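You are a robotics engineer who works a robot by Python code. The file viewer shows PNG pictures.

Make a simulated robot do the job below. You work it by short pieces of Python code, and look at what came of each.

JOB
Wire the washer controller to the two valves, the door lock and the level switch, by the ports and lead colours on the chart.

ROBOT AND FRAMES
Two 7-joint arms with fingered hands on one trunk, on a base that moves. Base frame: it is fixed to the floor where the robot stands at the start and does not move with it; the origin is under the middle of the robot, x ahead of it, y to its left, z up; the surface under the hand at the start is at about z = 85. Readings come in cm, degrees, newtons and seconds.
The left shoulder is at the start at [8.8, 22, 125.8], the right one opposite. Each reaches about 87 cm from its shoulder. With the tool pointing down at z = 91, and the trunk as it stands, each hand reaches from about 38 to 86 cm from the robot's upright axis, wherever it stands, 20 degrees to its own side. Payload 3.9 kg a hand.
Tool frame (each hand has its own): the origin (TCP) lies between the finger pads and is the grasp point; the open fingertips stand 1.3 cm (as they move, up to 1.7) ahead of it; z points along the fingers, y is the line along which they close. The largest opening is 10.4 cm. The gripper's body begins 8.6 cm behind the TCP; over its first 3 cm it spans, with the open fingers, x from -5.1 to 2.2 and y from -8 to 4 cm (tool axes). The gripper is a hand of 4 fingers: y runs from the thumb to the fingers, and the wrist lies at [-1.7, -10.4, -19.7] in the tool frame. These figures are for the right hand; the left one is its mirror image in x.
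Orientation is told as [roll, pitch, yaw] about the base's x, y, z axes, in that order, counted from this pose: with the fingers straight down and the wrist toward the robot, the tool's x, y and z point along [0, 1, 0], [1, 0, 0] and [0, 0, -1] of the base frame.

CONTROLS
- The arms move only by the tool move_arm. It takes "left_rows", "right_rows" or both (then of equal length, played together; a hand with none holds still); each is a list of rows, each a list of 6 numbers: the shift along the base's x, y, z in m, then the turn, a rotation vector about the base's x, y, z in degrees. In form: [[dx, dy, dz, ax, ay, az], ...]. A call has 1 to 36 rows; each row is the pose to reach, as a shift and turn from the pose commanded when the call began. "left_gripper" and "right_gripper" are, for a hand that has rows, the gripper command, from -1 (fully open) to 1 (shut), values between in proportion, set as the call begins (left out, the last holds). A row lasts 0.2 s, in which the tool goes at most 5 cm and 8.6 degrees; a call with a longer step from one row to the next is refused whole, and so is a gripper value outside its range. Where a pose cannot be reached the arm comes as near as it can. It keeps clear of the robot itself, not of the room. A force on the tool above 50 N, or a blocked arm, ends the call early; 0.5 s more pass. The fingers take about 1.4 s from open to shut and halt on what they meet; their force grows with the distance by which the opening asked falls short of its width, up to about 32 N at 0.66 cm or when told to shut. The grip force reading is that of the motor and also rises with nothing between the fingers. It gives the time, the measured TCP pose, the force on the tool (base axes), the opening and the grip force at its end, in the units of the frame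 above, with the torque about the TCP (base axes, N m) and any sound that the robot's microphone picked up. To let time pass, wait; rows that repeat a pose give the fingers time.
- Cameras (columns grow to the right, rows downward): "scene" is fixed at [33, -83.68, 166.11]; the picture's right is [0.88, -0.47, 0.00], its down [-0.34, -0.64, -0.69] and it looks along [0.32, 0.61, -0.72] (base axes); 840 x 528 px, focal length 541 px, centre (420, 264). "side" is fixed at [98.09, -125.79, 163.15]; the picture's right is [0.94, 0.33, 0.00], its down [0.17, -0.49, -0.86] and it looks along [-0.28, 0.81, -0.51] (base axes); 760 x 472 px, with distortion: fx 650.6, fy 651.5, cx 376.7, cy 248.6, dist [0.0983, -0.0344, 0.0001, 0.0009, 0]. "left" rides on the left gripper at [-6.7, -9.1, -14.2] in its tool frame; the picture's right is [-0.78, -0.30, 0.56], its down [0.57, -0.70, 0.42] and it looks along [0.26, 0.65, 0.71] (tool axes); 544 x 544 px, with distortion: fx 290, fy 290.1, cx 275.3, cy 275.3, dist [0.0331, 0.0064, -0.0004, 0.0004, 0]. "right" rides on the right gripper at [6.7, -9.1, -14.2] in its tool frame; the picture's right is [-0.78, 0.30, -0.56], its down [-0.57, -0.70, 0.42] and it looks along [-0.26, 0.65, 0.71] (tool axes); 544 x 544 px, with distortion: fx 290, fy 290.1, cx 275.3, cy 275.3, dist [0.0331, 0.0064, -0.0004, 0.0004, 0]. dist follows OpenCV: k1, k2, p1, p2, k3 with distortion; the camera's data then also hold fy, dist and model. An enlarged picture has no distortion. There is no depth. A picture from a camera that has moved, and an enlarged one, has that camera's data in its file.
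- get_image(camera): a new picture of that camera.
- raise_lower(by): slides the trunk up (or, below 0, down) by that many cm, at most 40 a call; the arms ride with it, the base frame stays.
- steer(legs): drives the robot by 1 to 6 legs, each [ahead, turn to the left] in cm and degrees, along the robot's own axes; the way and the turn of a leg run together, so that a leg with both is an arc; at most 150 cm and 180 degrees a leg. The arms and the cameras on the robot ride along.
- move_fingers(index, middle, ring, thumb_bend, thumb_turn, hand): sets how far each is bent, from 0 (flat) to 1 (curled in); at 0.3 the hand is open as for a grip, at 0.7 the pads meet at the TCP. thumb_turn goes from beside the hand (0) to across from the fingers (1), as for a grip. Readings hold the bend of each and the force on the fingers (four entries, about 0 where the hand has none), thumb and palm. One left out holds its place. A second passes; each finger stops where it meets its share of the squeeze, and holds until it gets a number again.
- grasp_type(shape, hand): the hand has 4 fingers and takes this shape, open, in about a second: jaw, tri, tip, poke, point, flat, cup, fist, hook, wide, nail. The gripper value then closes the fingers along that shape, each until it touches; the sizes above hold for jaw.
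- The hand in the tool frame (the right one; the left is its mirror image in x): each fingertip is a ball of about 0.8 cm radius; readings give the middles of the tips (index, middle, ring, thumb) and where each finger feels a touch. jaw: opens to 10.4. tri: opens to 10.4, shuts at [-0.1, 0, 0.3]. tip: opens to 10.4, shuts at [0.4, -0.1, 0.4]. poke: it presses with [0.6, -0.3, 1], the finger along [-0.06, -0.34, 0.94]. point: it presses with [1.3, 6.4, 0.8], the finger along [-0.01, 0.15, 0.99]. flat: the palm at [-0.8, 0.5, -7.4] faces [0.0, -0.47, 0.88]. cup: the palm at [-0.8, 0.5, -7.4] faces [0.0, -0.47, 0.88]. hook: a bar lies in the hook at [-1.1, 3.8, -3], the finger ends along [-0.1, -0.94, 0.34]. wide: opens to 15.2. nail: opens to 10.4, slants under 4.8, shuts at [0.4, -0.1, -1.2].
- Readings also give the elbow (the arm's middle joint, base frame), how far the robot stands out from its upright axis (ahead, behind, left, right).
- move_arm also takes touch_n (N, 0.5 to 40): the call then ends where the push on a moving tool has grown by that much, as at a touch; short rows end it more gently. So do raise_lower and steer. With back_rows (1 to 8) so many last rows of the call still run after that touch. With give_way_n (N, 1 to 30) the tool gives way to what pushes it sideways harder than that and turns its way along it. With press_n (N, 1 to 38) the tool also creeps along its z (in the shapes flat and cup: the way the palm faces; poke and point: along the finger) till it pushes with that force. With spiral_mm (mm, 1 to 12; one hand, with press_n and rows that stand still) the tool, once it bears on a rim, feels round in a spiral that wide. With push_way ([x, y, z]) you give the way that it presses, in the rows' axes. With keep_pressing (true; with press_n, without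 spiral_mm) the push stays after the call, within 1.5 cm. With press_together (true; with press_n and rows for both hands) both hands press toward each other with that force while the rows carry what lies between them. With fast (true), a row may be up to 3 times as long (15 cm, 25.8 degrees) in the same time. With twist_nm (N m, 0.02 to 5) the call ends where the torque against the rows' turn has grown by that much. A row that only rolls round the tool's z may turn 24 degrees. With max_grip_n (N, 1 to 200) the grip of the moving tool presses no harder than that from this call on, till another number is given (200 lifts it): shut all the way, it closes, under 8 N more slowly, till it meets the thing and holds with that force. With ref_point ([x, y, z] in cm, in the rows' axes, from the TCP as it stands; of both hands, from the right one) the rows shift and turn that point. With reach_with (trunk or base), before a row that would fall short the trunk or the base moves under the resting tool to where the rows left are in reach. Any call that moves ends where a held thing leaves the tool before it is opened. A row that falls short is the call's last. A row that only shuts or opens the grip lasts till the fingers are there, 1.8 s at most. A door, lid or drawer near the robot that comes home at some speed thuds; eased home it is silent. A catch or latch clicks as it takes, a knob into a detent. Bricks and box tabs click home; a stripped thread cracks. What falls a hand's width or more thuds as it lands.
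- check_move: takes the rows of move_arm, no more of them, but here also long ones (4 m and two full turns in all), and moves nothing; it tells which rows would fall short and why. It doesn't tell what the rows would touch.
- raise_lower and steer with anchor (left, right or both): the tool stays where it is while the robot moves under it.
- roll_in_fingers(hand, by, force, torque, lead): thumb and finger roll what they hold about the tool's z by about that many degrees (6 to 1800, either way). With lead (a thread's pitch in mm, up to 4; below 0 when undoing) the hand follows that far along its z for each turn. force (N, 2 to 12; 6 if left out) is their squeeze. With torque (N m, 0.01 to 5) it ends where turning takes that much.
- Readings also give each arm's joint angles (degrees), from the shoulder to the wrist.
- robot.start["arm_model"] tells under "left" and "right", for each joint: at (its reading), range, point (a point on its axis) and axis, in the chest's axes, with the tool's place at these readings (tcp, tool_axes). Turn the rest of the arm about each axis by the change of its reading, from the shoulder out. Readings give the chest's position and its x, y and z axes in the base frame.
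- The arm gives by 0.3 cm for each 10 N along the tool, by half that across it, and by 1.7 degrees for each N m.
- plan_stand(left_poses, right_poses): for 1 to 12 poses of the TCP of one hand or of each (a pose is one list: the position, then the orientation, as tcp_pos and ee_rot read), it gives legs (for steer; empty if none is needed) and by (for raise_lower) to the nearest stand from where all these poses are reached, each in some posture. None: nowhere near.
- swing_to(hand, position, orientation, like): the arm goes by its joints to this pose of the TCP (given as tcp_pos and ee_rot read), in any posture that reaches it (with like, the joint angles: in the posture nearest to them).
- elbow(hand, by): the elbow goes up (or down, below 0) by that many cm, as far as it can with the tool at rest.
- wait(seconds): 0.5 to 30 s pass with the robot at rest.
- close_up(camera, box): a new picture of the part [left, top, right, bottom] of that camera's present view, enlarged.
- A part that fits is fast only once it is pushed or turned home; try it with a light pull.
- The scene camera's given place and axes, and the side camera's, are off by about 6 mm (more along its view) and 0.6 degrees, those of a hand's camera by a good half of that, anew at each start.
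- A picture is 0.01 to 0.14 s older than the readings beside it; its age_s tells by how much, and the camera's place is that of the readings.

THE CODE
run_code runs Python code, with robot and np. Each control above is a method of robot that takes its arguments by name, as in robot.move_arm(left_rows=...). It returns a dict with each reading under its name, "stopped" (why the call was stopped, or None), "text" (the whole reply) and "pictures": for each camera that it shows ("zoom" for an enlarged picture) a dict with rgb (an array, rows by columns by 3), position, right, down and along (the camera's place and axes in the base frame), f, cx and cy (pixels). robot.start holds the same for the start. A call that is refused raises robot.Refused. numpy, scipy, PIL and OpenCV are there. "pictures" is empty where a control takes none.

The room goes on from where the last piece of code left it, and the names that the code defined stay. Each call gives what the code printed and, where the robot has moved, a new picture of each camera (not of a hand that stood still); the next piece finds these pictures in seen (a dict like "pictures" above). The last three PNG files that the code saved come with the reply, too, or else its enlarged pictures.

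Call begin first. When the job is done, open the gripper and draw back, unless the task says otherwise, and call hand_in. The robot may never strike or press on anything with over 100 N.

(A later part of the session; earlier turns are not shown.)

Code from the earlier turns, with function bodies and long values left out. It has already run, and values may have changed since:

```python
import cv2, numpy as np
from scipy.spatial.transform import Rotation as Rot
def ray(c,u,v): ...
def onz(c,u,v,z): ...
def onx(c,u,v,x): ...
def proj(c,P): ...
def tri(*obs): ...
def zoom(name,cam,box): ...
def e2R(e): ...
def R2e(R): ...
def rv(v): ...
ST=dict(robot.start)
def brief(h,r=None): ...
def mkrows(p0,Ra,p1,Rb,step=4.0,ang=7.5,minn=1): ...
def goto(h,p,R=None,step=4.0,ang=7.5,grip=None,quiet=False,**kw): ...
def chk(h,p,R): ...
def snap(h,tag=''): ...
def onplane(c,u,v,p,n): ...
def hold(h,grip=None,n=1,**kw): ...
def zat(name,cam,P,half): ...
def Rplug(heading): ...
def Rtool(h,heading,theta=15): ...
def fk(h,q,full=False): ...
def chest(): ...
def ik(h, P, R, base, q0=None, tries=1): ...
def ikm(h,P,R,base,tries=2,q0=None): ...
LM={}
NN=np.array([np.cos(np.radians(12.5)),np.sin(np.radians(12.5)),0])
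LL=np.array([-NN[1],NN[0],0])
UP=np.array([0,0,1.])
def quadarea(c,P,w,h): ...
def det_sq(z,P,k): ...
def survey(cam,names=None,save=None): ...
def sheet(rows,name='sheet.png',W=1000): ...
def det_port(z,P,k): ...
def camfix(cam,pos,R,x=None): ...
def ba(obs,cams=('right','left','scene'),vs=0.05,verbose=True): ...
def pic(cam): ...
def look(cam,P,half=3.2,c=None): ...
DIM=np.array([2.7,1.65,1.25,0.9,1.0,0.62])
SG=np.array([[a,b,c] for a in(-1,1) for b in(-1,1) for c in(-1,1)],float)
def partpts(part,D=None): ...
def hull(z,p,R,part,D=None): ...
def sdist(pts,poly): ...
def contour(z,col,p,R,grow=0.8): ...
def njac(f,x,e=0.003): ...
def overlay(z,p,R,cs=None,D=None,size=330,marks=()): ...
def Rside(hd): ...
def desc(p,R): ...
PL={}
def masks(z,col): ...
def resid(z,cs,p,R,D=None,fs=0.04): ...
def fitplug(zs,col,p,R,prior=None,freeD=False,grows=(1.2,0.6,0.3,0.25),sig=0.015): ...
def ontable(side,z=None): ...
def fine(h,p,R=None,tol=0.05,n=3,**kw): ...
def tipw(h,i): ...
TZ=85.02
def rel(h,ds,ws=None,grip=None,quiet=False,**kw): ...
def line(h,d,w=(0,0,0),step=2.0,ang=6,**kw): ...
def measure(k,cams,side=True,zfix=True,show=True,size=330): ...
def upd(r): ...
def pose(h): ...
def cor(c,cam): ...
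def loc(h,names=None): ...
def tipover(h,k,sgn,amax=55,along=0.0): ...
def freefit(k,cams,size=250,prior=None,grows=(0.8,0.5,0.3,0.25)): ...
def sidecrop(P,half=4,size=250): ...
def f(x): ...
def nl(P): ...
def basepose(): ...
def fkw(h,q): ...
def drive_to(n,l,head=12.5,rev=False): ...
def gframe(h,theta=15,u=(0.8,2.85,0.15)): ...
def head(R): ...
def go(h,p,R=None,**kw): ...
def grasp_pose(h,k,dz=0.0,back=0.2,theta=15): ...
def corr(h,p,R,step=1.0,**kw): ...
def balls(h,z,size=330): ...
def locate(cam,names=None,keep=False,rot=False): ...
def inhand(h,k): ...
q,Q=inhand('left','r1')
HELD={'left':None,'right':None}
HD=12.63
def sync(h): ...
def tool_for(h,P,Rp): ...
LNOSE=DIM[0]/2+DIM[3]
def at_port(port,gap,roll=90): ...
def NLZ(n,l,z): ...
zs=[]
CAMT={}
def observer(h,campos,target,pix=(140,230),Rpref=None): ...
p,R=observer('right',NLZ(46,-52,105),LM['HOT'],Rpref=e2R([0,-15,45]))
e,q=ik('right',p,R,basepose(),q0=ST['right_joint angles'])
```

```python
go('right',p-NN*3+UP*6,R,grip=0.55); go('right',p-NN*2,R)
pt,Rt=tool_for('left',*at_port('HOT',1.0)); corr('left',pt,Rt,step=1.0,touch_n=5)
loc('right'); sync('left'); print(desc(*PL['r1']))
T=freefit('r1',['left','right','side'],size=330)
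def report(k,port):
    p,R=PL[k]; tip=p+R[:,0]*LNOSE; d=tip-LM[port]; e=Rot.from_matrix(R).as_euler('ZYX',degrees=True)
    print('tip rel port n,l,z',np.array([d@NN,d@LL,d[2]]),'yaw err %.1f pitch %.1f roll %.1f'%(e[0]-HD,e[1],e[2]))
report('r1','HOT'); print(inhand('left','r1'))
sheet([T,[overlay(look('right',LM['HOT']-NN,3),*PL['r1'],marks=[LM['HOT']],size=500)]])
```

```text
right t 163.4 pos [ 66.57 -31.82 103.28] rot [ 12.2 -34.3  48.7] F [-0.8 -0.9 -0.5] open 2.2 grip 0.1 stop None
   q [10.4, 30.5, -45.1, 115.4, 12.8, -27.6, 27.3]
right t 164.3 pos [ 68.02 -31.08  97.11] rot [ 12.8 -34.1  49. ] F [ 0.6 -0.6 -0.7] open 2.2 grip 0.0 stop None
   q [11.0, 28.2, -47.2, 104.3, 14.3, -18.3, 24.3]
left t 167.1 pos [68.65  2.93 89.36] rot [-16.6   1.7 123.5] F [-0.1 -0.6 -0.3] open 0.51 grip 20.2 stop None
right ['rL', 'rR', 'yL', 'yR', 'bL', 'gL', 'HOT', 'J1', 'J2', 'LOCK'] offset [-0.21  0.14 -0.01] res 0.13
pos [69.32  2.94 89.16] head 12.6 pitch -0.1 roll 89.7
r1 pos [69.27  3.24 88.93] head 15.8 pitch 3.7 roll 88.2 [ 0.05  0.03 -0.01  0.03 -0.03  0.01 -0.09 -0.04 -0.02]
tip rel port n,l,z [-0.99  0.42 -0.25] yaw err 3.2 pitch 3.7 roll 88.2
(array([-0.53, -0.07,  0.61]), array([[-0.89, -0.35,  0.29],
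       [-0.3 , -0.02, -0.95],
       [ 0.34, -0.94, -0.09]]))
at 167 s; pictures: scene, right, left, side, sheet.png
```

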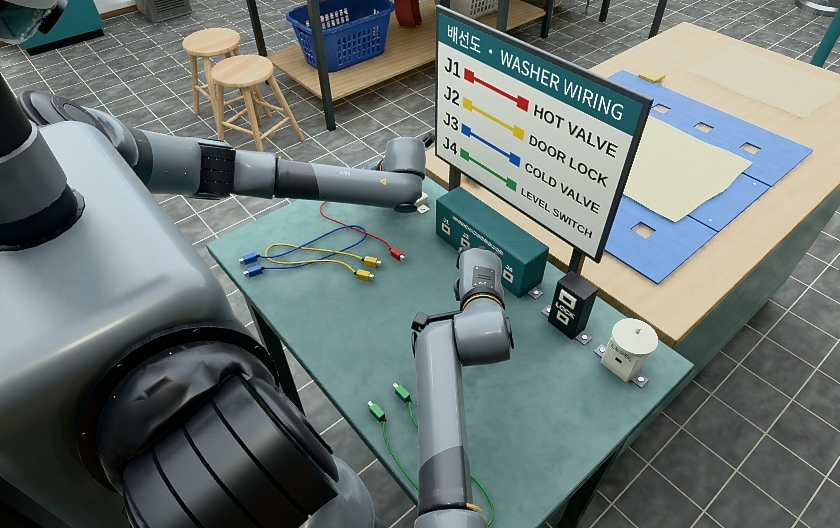

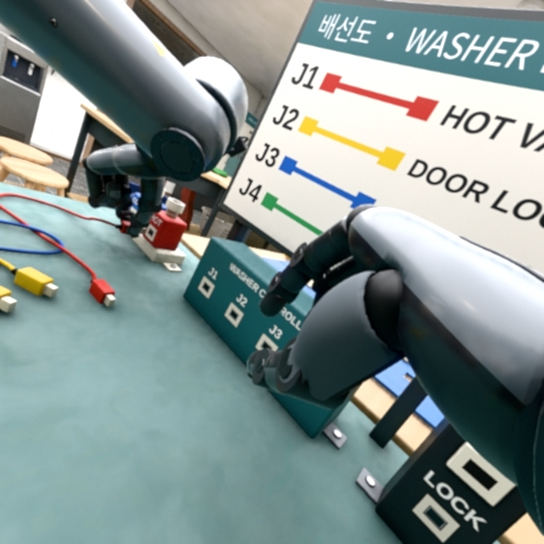

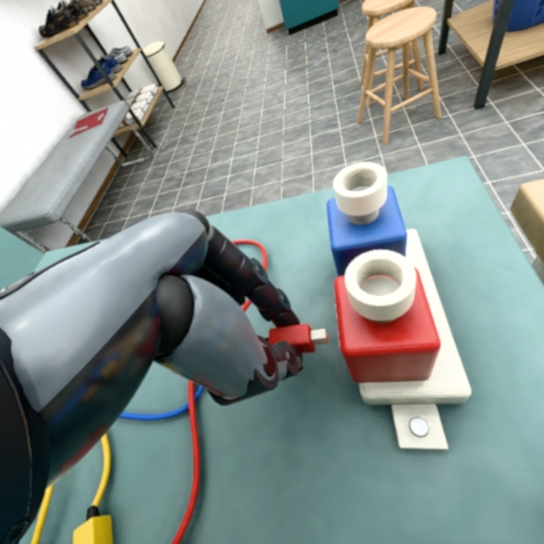

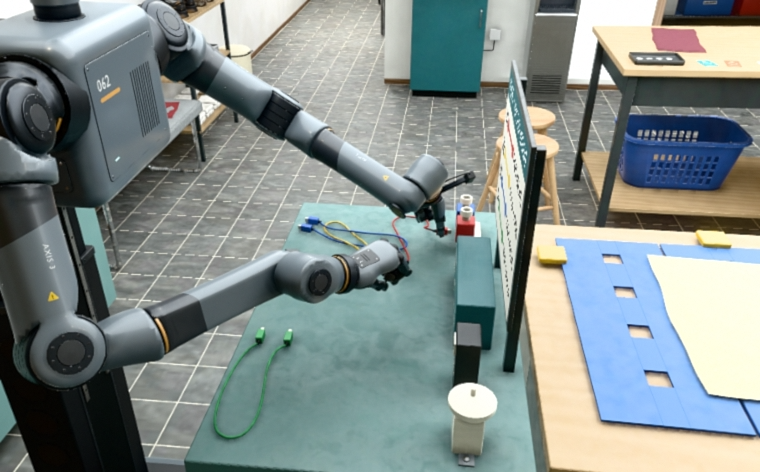

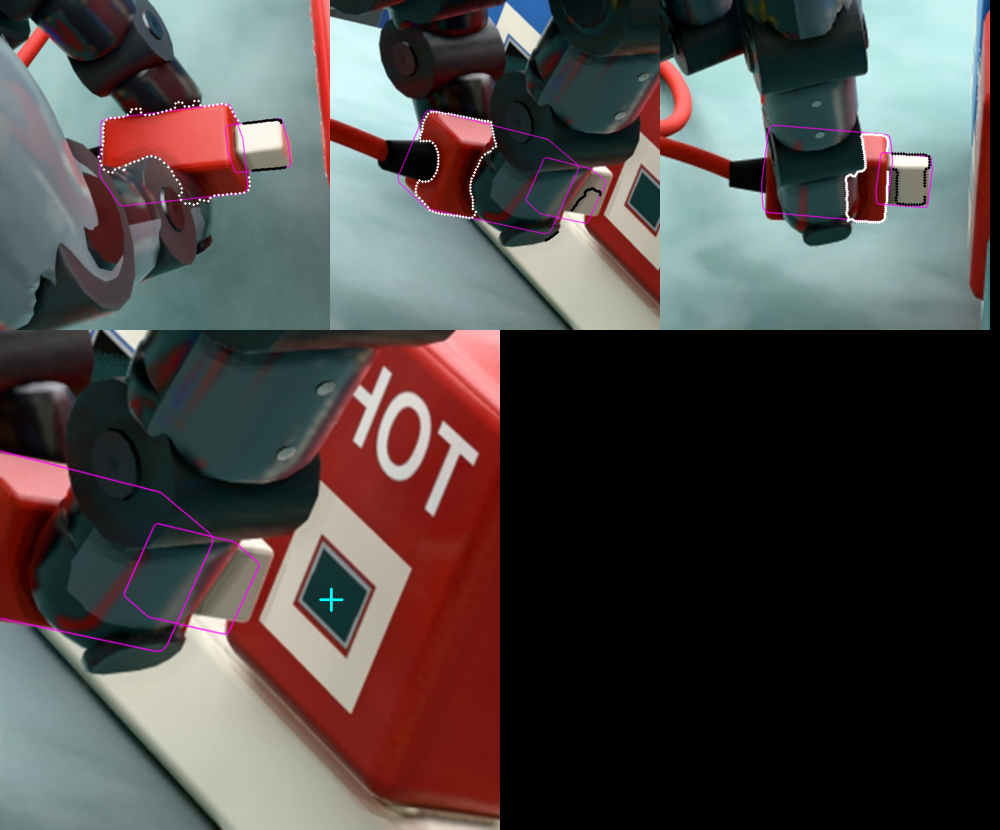

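```python
def wire(z,p,R,port=None,size=500,gamma=0.8):
    t=(255*(z['rgb']/255.)**gamma).astype(np.uint8); H,W=t.shape[:2]
    def box(c,h,col):
        V=proj(z,p+(c+SG*h)@R.T)
        for i in range(8):
            for j in range(i):
                if np.abs(SG[i]-SG[j]).sum()==2: cv2.line(t,tuple((V[i]*8).astype(int)),tuple((V[j]*8).astype(int)),col,1,cv2.LINE_AA,3)
    box(np.array([DIM[0]/2+DIM[3]/2,0,0]),DIM[3:]/2,(255,0,255)); box(np.zeros(3),DIM[:3]/2,(255,255,0))
    if port:
        V=proj(z,[LM[port]+LL*a*0.58+UP*b*0.375 for a,b in((1,1),(1,-1),(-1,-1),(-1,1))])
        cv2.polylines(t,[(V*8).astype(np.int32)],True,(0,255,255),1,cv2.LINE_AA,3)
    if W>H: t=t[:,(W-H)//2:(W+H)//2]
    return cv2.resize(t,(size,size),interpolation=cv2.INTER_AREA)
def views(k,cams,port=None,half=2.2,size=500):
    p,R=PL[k]; out=[]; views.z={}
    for c in cams:
        z=look(c,p+R[:,0]*1.4,half)
        if z is None: continue
        views.z[c]=z; out.append(wire(z,p,R,port,size))
    return out
loc('right',['HOT','J1','J2','yL','bL','gL'])
sync('left'); report('r1','HOT')
sheet([views('r1',['left','right','side'],'HOT')])
```

```text
right ['HOT', 'J1', 'J2', 'yL', 'bL', 'gL'] offset [-0.24  0.1  -0.02] res 0.07
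tip rel port n,l,z [-1.   -0.01  0.13] yaw err -0.0 pitch -0.1 roll 89.7
at 167 s; pictures: sheet.png
```

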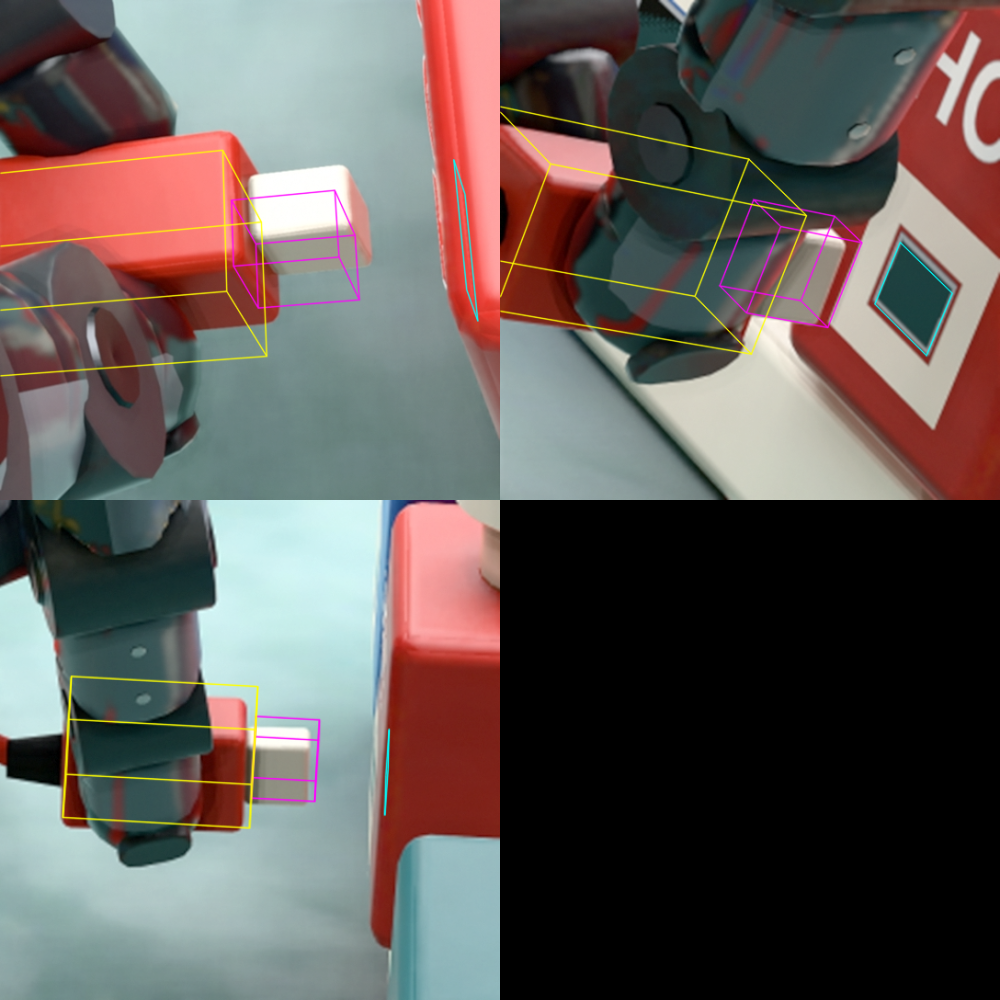

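```python
def solve_shift(k,offs,sig={'left':0.04,'right':0.04,'side':0.06,'scene':0.04},own=None,size=500):
    A=[];b=[];p,R=PL[k]; P=p+R[:,0]*LNOSE
    for c,(du,dv) in offs.items():
        z=views.z[c]; sc=z['rgb'].shape[0]/size; J=np.stack([(proj(z,P+0.01*e)-proj(z,P))/0.01 for e in np.eye(3)],1)
        pxcm=z['f']/((P-z['position'])@z['along']); s=(0.13 if c==own else sig[c])*pxcm
        A.append(J/s); b.append(np.array([du,dv])*sc/s)
    d=np.linalg.lstsq(np.vstack(A),np.concatenate(b),rcond=None)[0]; print('shift n,l,z',nl(d),'res',np.vstack(A)@d-np.concatenate(b))
    PL[k]=(p+d,R); return d
solve_shift('r1',{'left':(11.5,-31),'right':(-10,-5),'side':(-8,5)},own='left'); report('r1','HOT')
def tip_err(k,port):
    p,R=PL[k]; return p+R[:,0]*LNOSE-LM[port]
e=tip_err('r1','HOT'); d=-(e-NN*(e@NN))+NN*0.5
line('left',d,step=0.3); p0=pose('left')[0]; PL['r1']=(PL['r1'][0]+d,PL['r1'][1])
r=line('left',NN*1.5,step=0.06,touch_n=3); print(nl(pose('left')[0]-p0),ST['left_finger forces'])
PL['r1']=(PL['r1'][0]+NN*((pose('left')[0]-p0)@NN),PL['r1'][1]); report('r1','HOT')
sheet([views('r1',['left','right','side'],'HOT',size=333)])
```

```text
shift n,l,z [-0.05  0.13 -0.05] res [-1.13  1.32 -0.45  0.76  1.08 -1.51]
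tip rel port n,l,z [-1.05  0.12  0.08] yaw err -0.0 pitch -0.1 roll 89.7
left t 167.9 pos [69.17  3.07 89.34] rot [-16.4   1.2 123.5] F [ 0.3 -0.1 -0.3] open 0.51 grip 19.8 stop None
left t 170.9 pos [69.48  2.99 89.25] rot [-16.4   1.2 123.5] F [-0.8 -1.9  0.9] open 0.55 grip 14.0 stop stopped in row 13 (left hand): the force on the tool changed by as much as was asked; the commanded pose now lies on the row's line, as far along as the tool got
[ 0.29 -0.15 -0.09] [15.2, 0.0, 0.0, 0.0, 16.4, 0.0]
tip rel port n,l,z [-0.26 -0.    0.  ] yaw err -0.0 pitch -0.1 roll 89.7
at 171 s; pictures: scene, left, side, sheet.png
```

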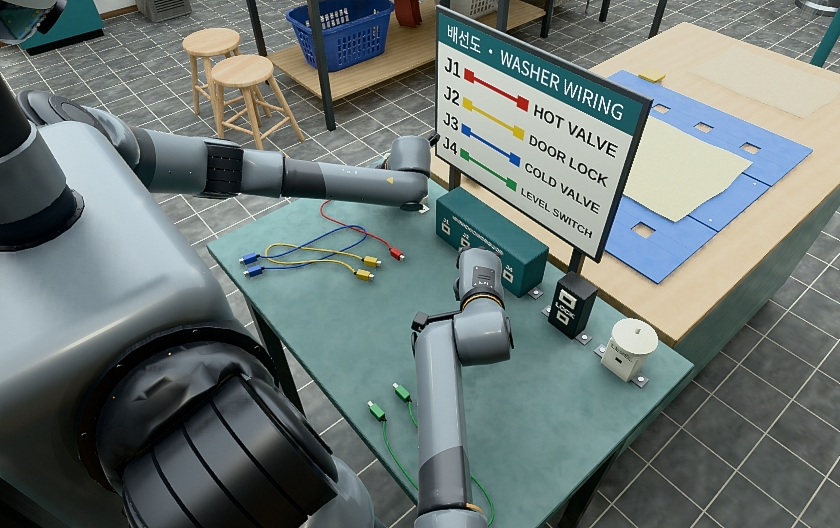

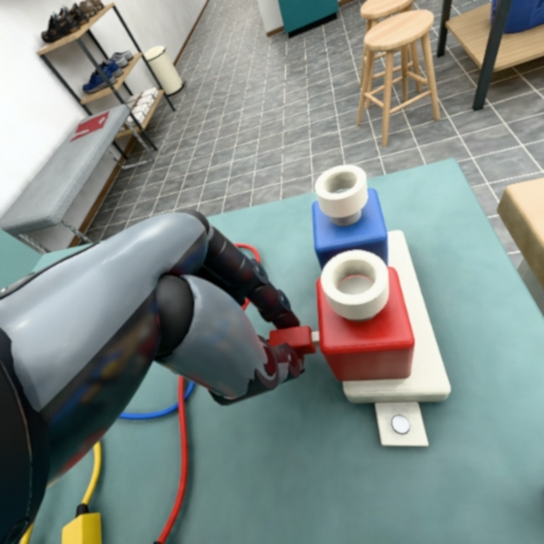

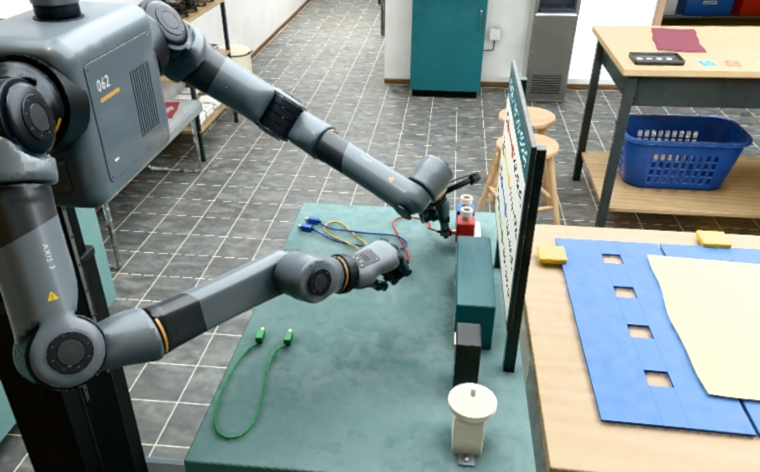

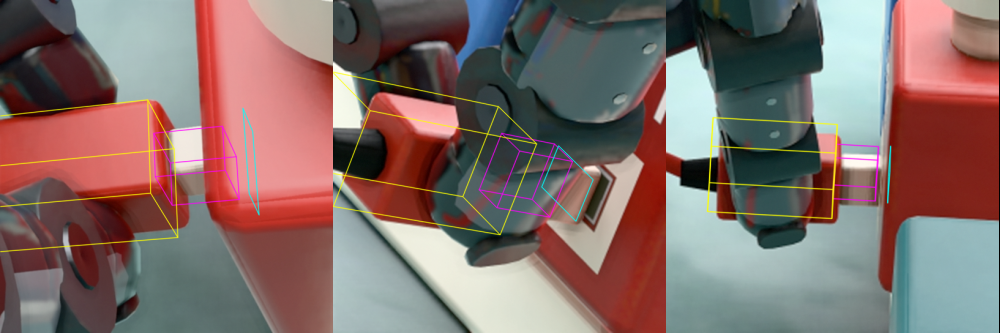

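```python
p0=pose('left')[0]
r=hold('left',n=8,press_n=5,push_way=[float(x) for x in NN]); brief('left'); print(r['text'].split('\n')[-3:],nl(pose('left')[0]-p0),ST['left_finger forces'])
loc('right',['HOT','J1','J2','yL','bL','gL'])
PL['r1']=(PL['r1'][0]+NN*0.26,PL['r1'][1])
sheet([views('r1',['left','right','side'],'HOT',size=500)])
```

```text
left t 172.8 pos [69.58  3.09 89.45] rot [-16.4   1.1 123.6] F [-4.9 -1.5 -0.7] open 0.48 grip 19.7 stop None
['stands out: [70.4, 24.0, 42.5, 41.3]', 'chest position: [16.25, -47.21, 133.87]', 'chest axes: [[0.9764, 0.2158, 0.0007], [-0.2158, 0.9764, 0.0001], [-0.0007, -0.0003, 1.0]]'] [0.12 0.08 0.2 ] [20.4, 0.0, 0.1, 0.1, 21.1, 0.0]
right ['J1', 'J2', 'yL', 'bL', 'gL'] offset [0.06 0.13 0.05] res 0.01
at 173 s; pictures: scene, side, sheet.png
```

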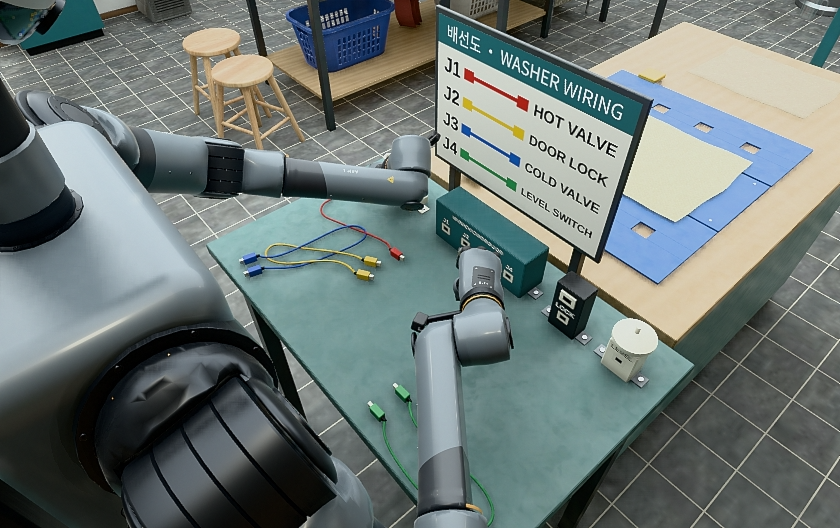

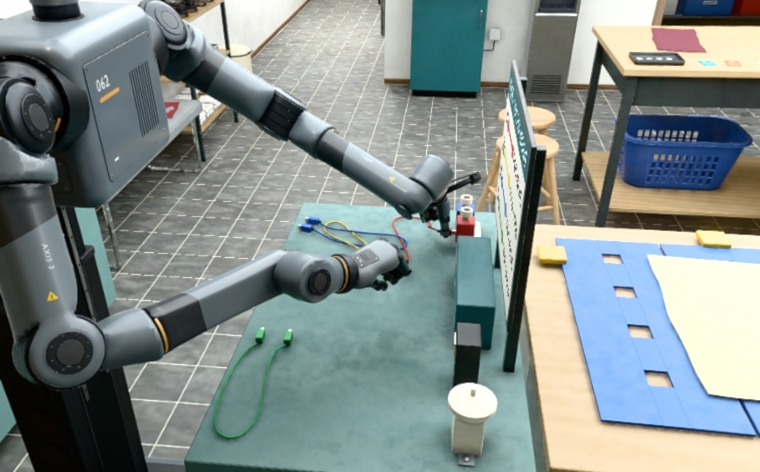

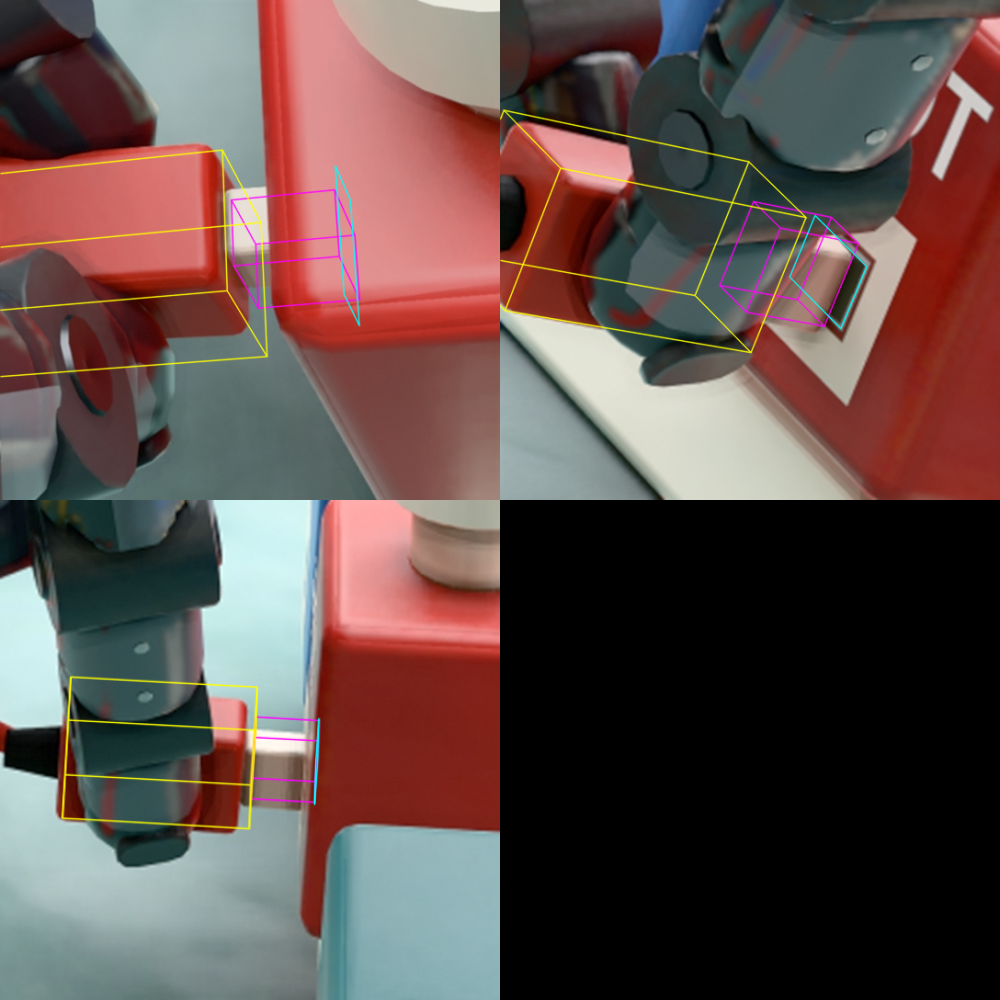

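```python
p0=pose('left')[0]
r=hold('left',n=3,press_n=8,push_way=[float(x) for x in NN],spiral_mm=2.5); brief('left'); print(r['text'].split('\n')[-2:],nl(pose('left')[0]-p0),ST['left_finger forces'])
print({k:v for k,v in r.items() if k not in ST or 'sound' in k or 'spiral' in k or 'felt' in k} .keys(), list(r.keys()))
loc('right',['HOT','J1','J2','yL','bL','gL'])
sheet([views('r1',['left','right','side'],'HOT',size=333)])
```

```text
left t 189.4 pos [69.79  3.11 89.31] rot [-16.2   1.  123.7] F [-6.5 -1.1  0.1] open 0.51 grip 20.1 stop None
['chest position: [16.25, -47.18, 133.87]', 'chest axes: [[0.9764, 0.2158, 0.0007], [-0.2158, 0.9764, -0.0001], [-0.0007, 0.0, 1.0]]'] [ 0.21 -0.03 -0.14] [21.1, 0.0, 0.1, 0.0, 21.2, 0.0]
dict_keys([]) ['stopped', 'text', 'clock', 'left_tcp_pos', 'left_ee_rot', 'left_ft_force', 'left_mean force', 'left_ft_torque', 'left_opening', 'left_grip_force', 'left_shape', 'left_bend', 'left_finger forces', 'left_fingertips', 'left_touch', 'left_joint angles', 'left_elbow', 'right_tcp_pos', 'right_ee_rot', 'right_ft_force', 'right_mean force', 'right_ft_torque', 'right_opening', 'right_grip_force', 'right_shape', 'right_bend', 'right_finger forces', 'right_fingertips', 'right_joint angles', 'right_elbow', "left joints allow a turn about the tool's z of", 'the left tool went since the first touch', 'trunk travel left (down, up)', 'robot x, y, heading', 'stands out', 'chest position', 'chest axes', 'pictures']
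right ['J1', 'J2', 'yL', 'bL', 'gL'] offset [0.03 0.12 0.08] res 0.01
at 189 s; pictures: scene, side, sheet.png
```

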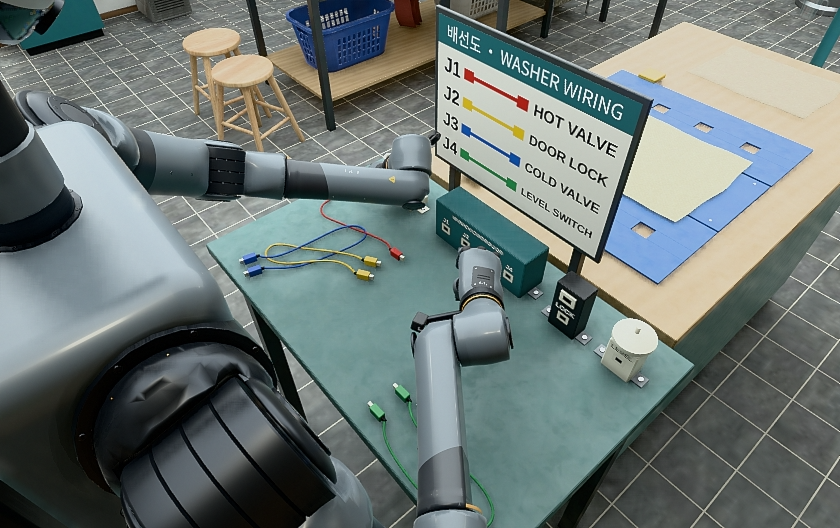

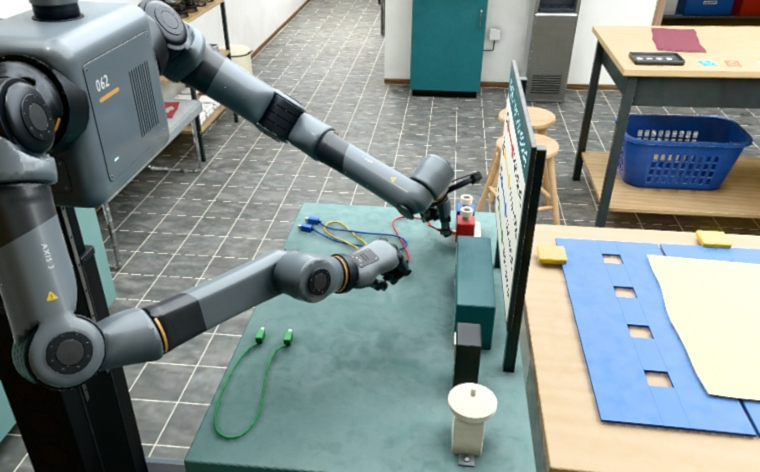

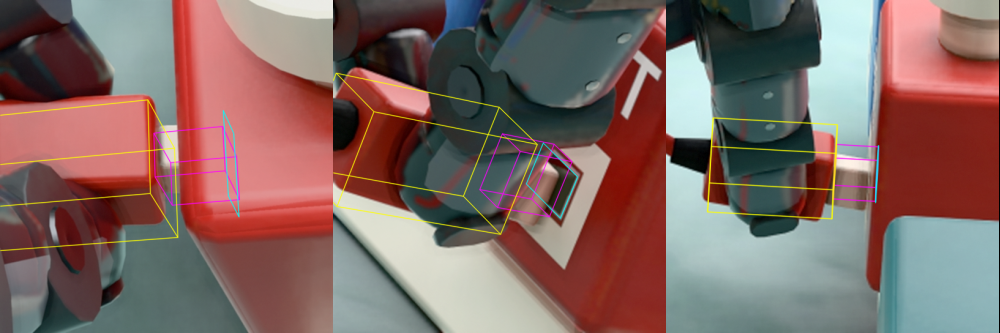

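```python
print(r['the left tool went since the first touch'])
line('left',-NN*1.0,step=0.3)
loc('right',['HOT','J1','J2','yL','bL','gL']); sync('left')
PL['r1']=(PL['r1'][0],rv(LL*8)@PL['r1'][1])
p_,R_=PL['r1']
T=freefit('r1',['left','side'],size=333,prior=lambda p,R:np.r_[(p-p_)/0.15,R[2,2]/0.01]); report('r1','HOT')
sheet([views('r1',['left','right','side'],'HOT',size=500,half=2.6)])
```

```text
[0.11, 0.04, 0.04]
left t 190.4 pos [69.02  2.98 89.42] rot [-16.5   1.2 123.5] F [-0.6  0.4  1.1] open 0.5 grip 19.8 stop None
right ['J1', 'J2', 'yL', 'bL', 'gL'] offset [-0.03  0.01  0.01] res 0.01
r1 pos [69.56  3.44 88.84] head 14.6 pitch 5.6 roll 88.9 [ 0.03  0.   -0.01 -0.03 -0.01 -0.  ]
tip rel port n,l,z [-0.66  0.5  -0.41] yaw err 2.0 pitch 5.6 roll 88.9
at 190 s; pictures: scene, left, side, sheet.png
```

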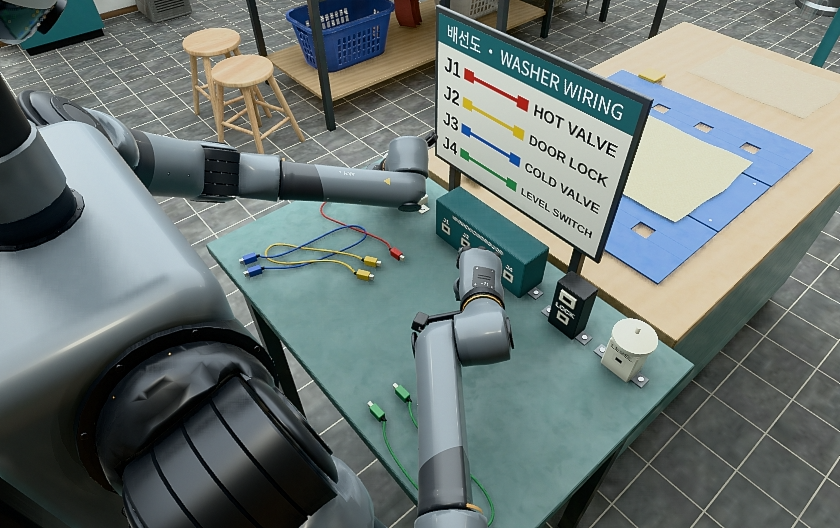

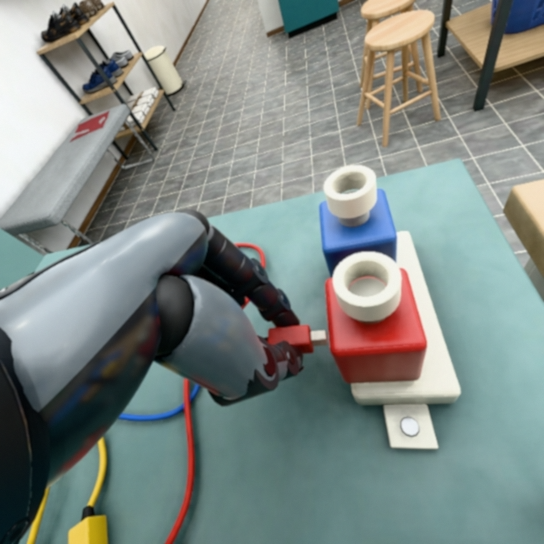

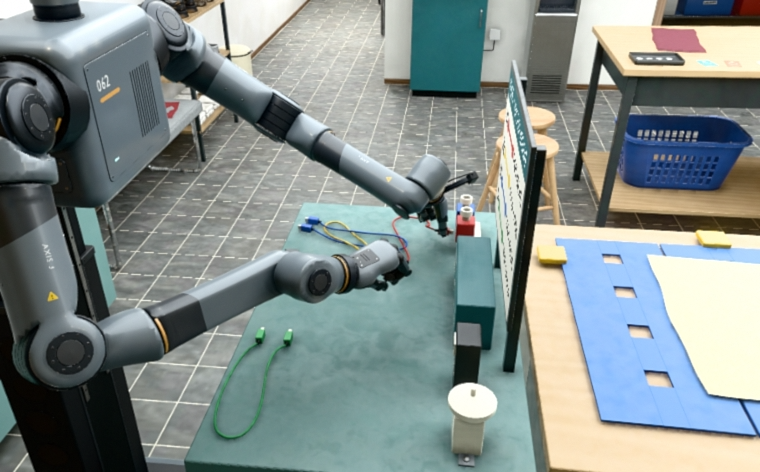

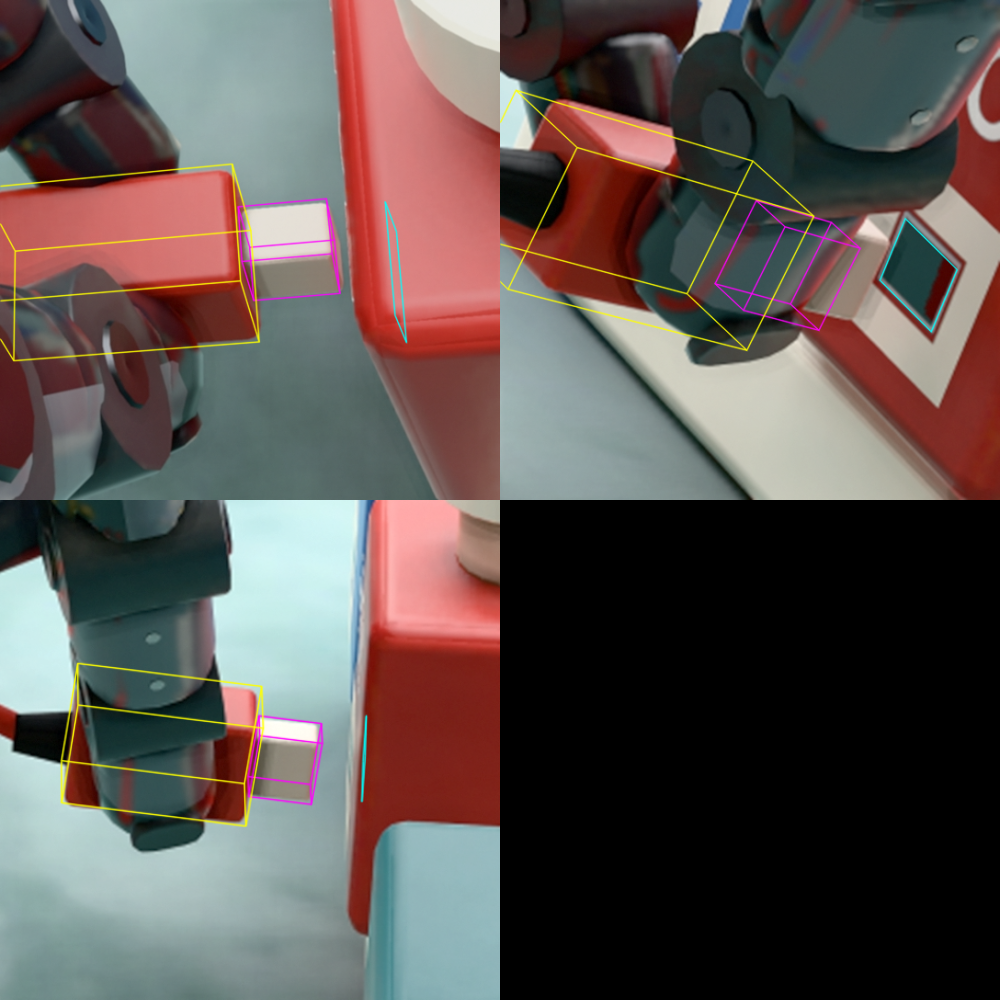

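```python
solve_shift('r1',{'left':(0,0),'right':(28,-12),'side':(0,0)},own='left'); report('r1','HOT')
def align(h,k,port,gap,roll=90,frac=1.0,**kw):
    p,R=PL[k]; P,Rp=at_port(port,gap,roll); w=np.degrees(Rot.from_matrix(Rp@R.T).as_rotvec())*frac; Rn=rv(w)@R
    P=LM[port]-NN*gap-Rn[:,0]*LNOSE
    t=pose(h)[0]; t2=P+rv(w)@(t-p)
    r=line(h,t2-t,w,step=0.5,ang=2.5,**kw); PL[k]=(P,Rn); return r
align('left','r1','HOT',0.3)
loc('right',['HOT','J1','J2','yL','bL','gL'])
T=views('r1',['left','right','side'],'HOT',size=333)
sheet([T])
base=np.zeros(3); res=[]
for dl,dz in [(0,0),(0,0.12),(0,-0.12),(-0.12,0),(0.12,0),(-0.12,0.12),(0.12,0.12),(-0.12,-0.12),(0.12,-0.12),(-0.24,0),(0.24,0),(0,0.24),(0,-0.24)]:
    o=LL*dl+UP*dz; line('left',o-base,quiet=True); base=o
    p0=pose('left')[0]
    r=line('left',NN*0.9,step=0.06,touch_n=3,quiet=True)
    import re
    m=re.search(r'row (\d+)',r['stopped'] or ''); row=int(m.group(1)) if m else 99
    dn=(pose('left')[0]-p0)@NN; print(dl,dz,row,round(dn,2),np.array(ST['left_ft_force']))
    if row==99: break
    line('left',-NN*(row*0.06-0.2),quiet=True,step=0.3)
```

```text
shift n,l,z [ 0.03 -0.32  0.29] res [-0.04  1.45 -0.47  0.68  0.65 -1.57]
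tip rel port n,l,z [-0.63  0.18 -0.12] yaw err 2.0 pitch 5.6 roll 88.9
left t 191.4 pos [69.39  2.95 89.23] rot [-21.8   2.  121.3] F [ 0.3  0.  -0.5] open 0.5 grip 20.1 stop None
right ['J1', 'J2', 'yL', 'bL', 'gL'] offset [-0.03  0.02 -0.01] res 0.02
0 0 9 0.12 [-0.2 -1.3 -0.3]
0 0.12 12 0.28 [-2.2  0.7 -0.4]
0 -0.12 11 0.48 [-0.6  0.  -0.8]
-0.12 0 12 0.33 [-0.8 -0.4 -1.1]
0.12 0 13 0.44 [-0.8 -0.7 -0.4]
-0.12 0.12 14 0.61 [-0.9 -0.4  0.1]
0.12 0.12 15 0.72 [-1.4 -2.3 -1.6]
-0.12 -0.12 14 0.4 [-1.7  0.   0. ]
0.12 -0.12 14 0.48 [-0.8  0.2 -0.2]
-0.24 0 14 0.48 [-1.4  0.4 -0.9]
0.24 0 15 0.55 [-1.7  0.4 -0.5]
0 0.24 16 0.77 [-1.1 -0.3  0.1]
0 -0.24 16 0.68 [-1.5  0.4  0.5]
at 251 s; pictures: scene, left, side, sheet.png
```

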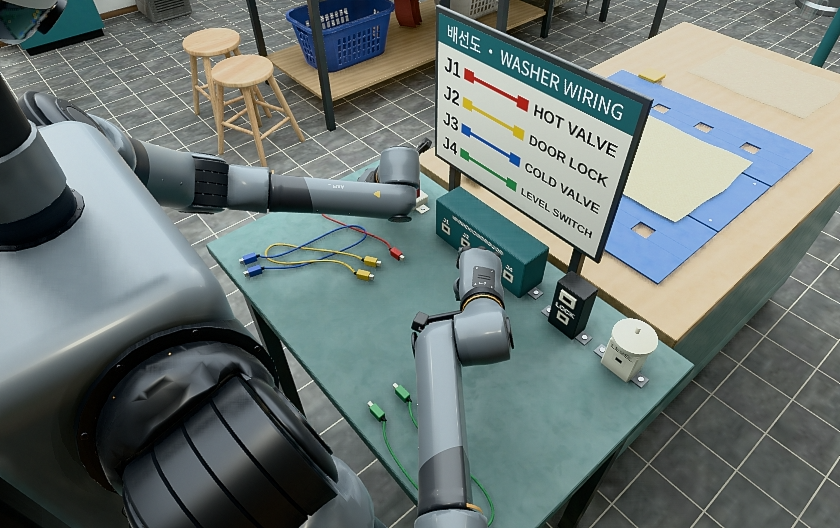

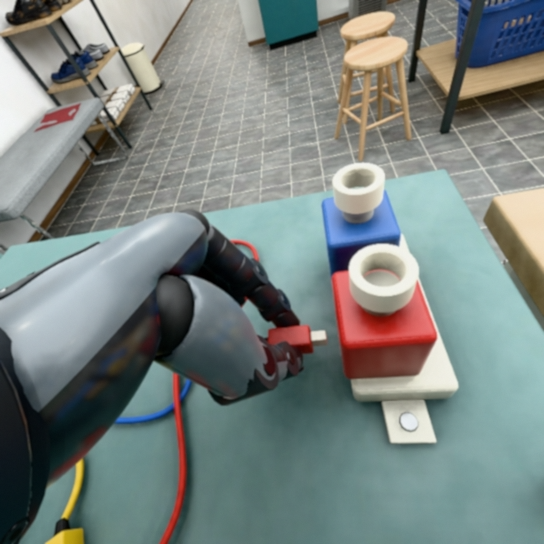

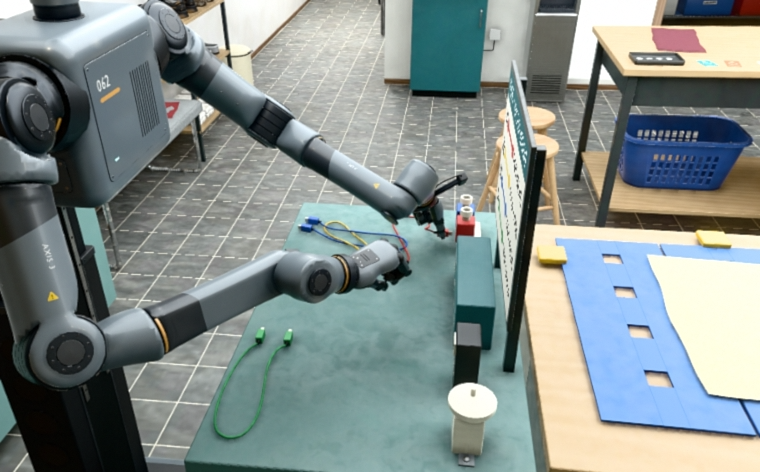

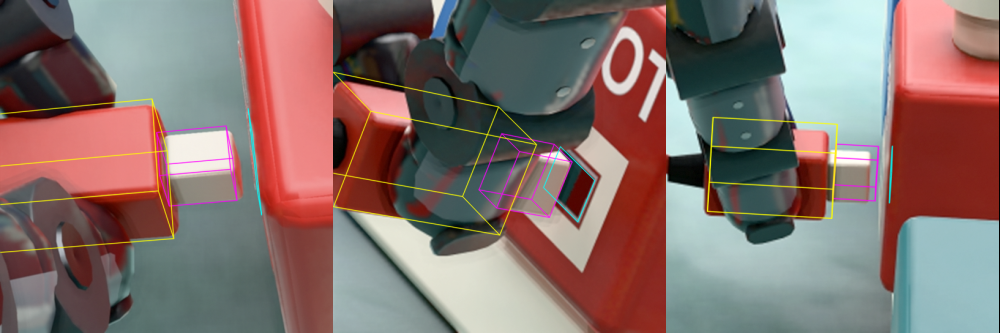

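```python
line('left',-NN*8+UP*3,step=1)
def handmodel(h,op=0.0):
    s=1 if h=='right' else -1; o=op/2
    I=[(1.15,3.0,-7.4),(1.0,3.1+0.5*o,-2.9),(0.85,1.7+0.8*o,-1.1),(0.75,0.8+o,0.35)]
    M=[(-1.1,3.1,-7.6),(-1.1,2.6,-2.8),(-1.1,0.2,-3.0),(-1.1,-0.3,-4.7)]
    Rg=[(-3.5,2.9,-7.7),(-3.35,2.2,-3.2),(-3.15,-0.1,-3.6),(-3.0,-0.7,-5.4)]
    Th=[(0,-3.0,-8.5),(0,-3.6-0.5*o,-4.2),(0,-2.4-0.8*o,-1.5),(0,-1.2-o,0.22)]
    caps=[]
    for F in(I,M,Rg): caps+=[(F[0],F[1],1.1),(F[1],F[2],1.0),(F[2],F[3],0.82)]
    caps+=[(Th[0],Th[1],1.9),(Th[1],Th[2],1.15),(Th[2],Th[3],0.85)]
    for x in(0.7,-1.3,-3.3): caps.append(((x,2.0,-8.2),(x*0.5-0.8,-5.5,-13),1.9))
    caps+=[((-1.7,-6,-14),(-1.7,-10.4,-19.7),4.0),((6.7,-9.1,-14.2),(6.9,-10,-15.3),2.2),((6.7,-9.8,-15),(0,-8,-16),1.2)]
    m=np.array([s,1,1.]); return [(np.array(a)*m,np.array(b)*m,r) for a,b,r in caps]
def drawhand(z,h,op=0.0,ps=None):
    t=(255*(z['rgb']/255.)**0.6).astype(np.uint8); p,R=ps or pose(h)
    for a,b,r in handmodel(h,op):
        A=p+R@a;B=p+R@b
        cv2.line(t,tuple(proj(z,A).astype(int)),tuple(proj(z,B).astype(int)),(255,255,0),1,cv2.LINE_AA)
        cv2.circle(t,tuple(proj(z,B).astype(int)),int(r*z['f']/((B-z['position'])@z['along'])),(255,0,255),1,cv2.LINE_AA)
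    H,W=t.shape[:2]
    if W>H: t=t[:,(W-H)//2:(W+H)//2]
    return cv2.resize(t,(500,500),interpolation=cv2.INTER_AREA)
pl=pose('left')[0]; pr,Rr=pose('right')
sheet([[drawhand(look('right',pl+UP*4,8),'left'),drawhand(look('side',pl+UP*7,12),'left'),drawhand(look('side',pr+Rr@[0,-1,-5],10),'right',1.6),drawhand(look('scene',pr+Rr@[0,-3,-8],13),'right',1.6)]])
```

```text
left t 253.2 pos [61.18  1.09 92.07] rot [-21.8   2.  121.3] F [-0.8  0.9 -0.3] open 0.46 grip 20.2 stop None
at 253 s; pictures: scene, left, side, sheet.png
```

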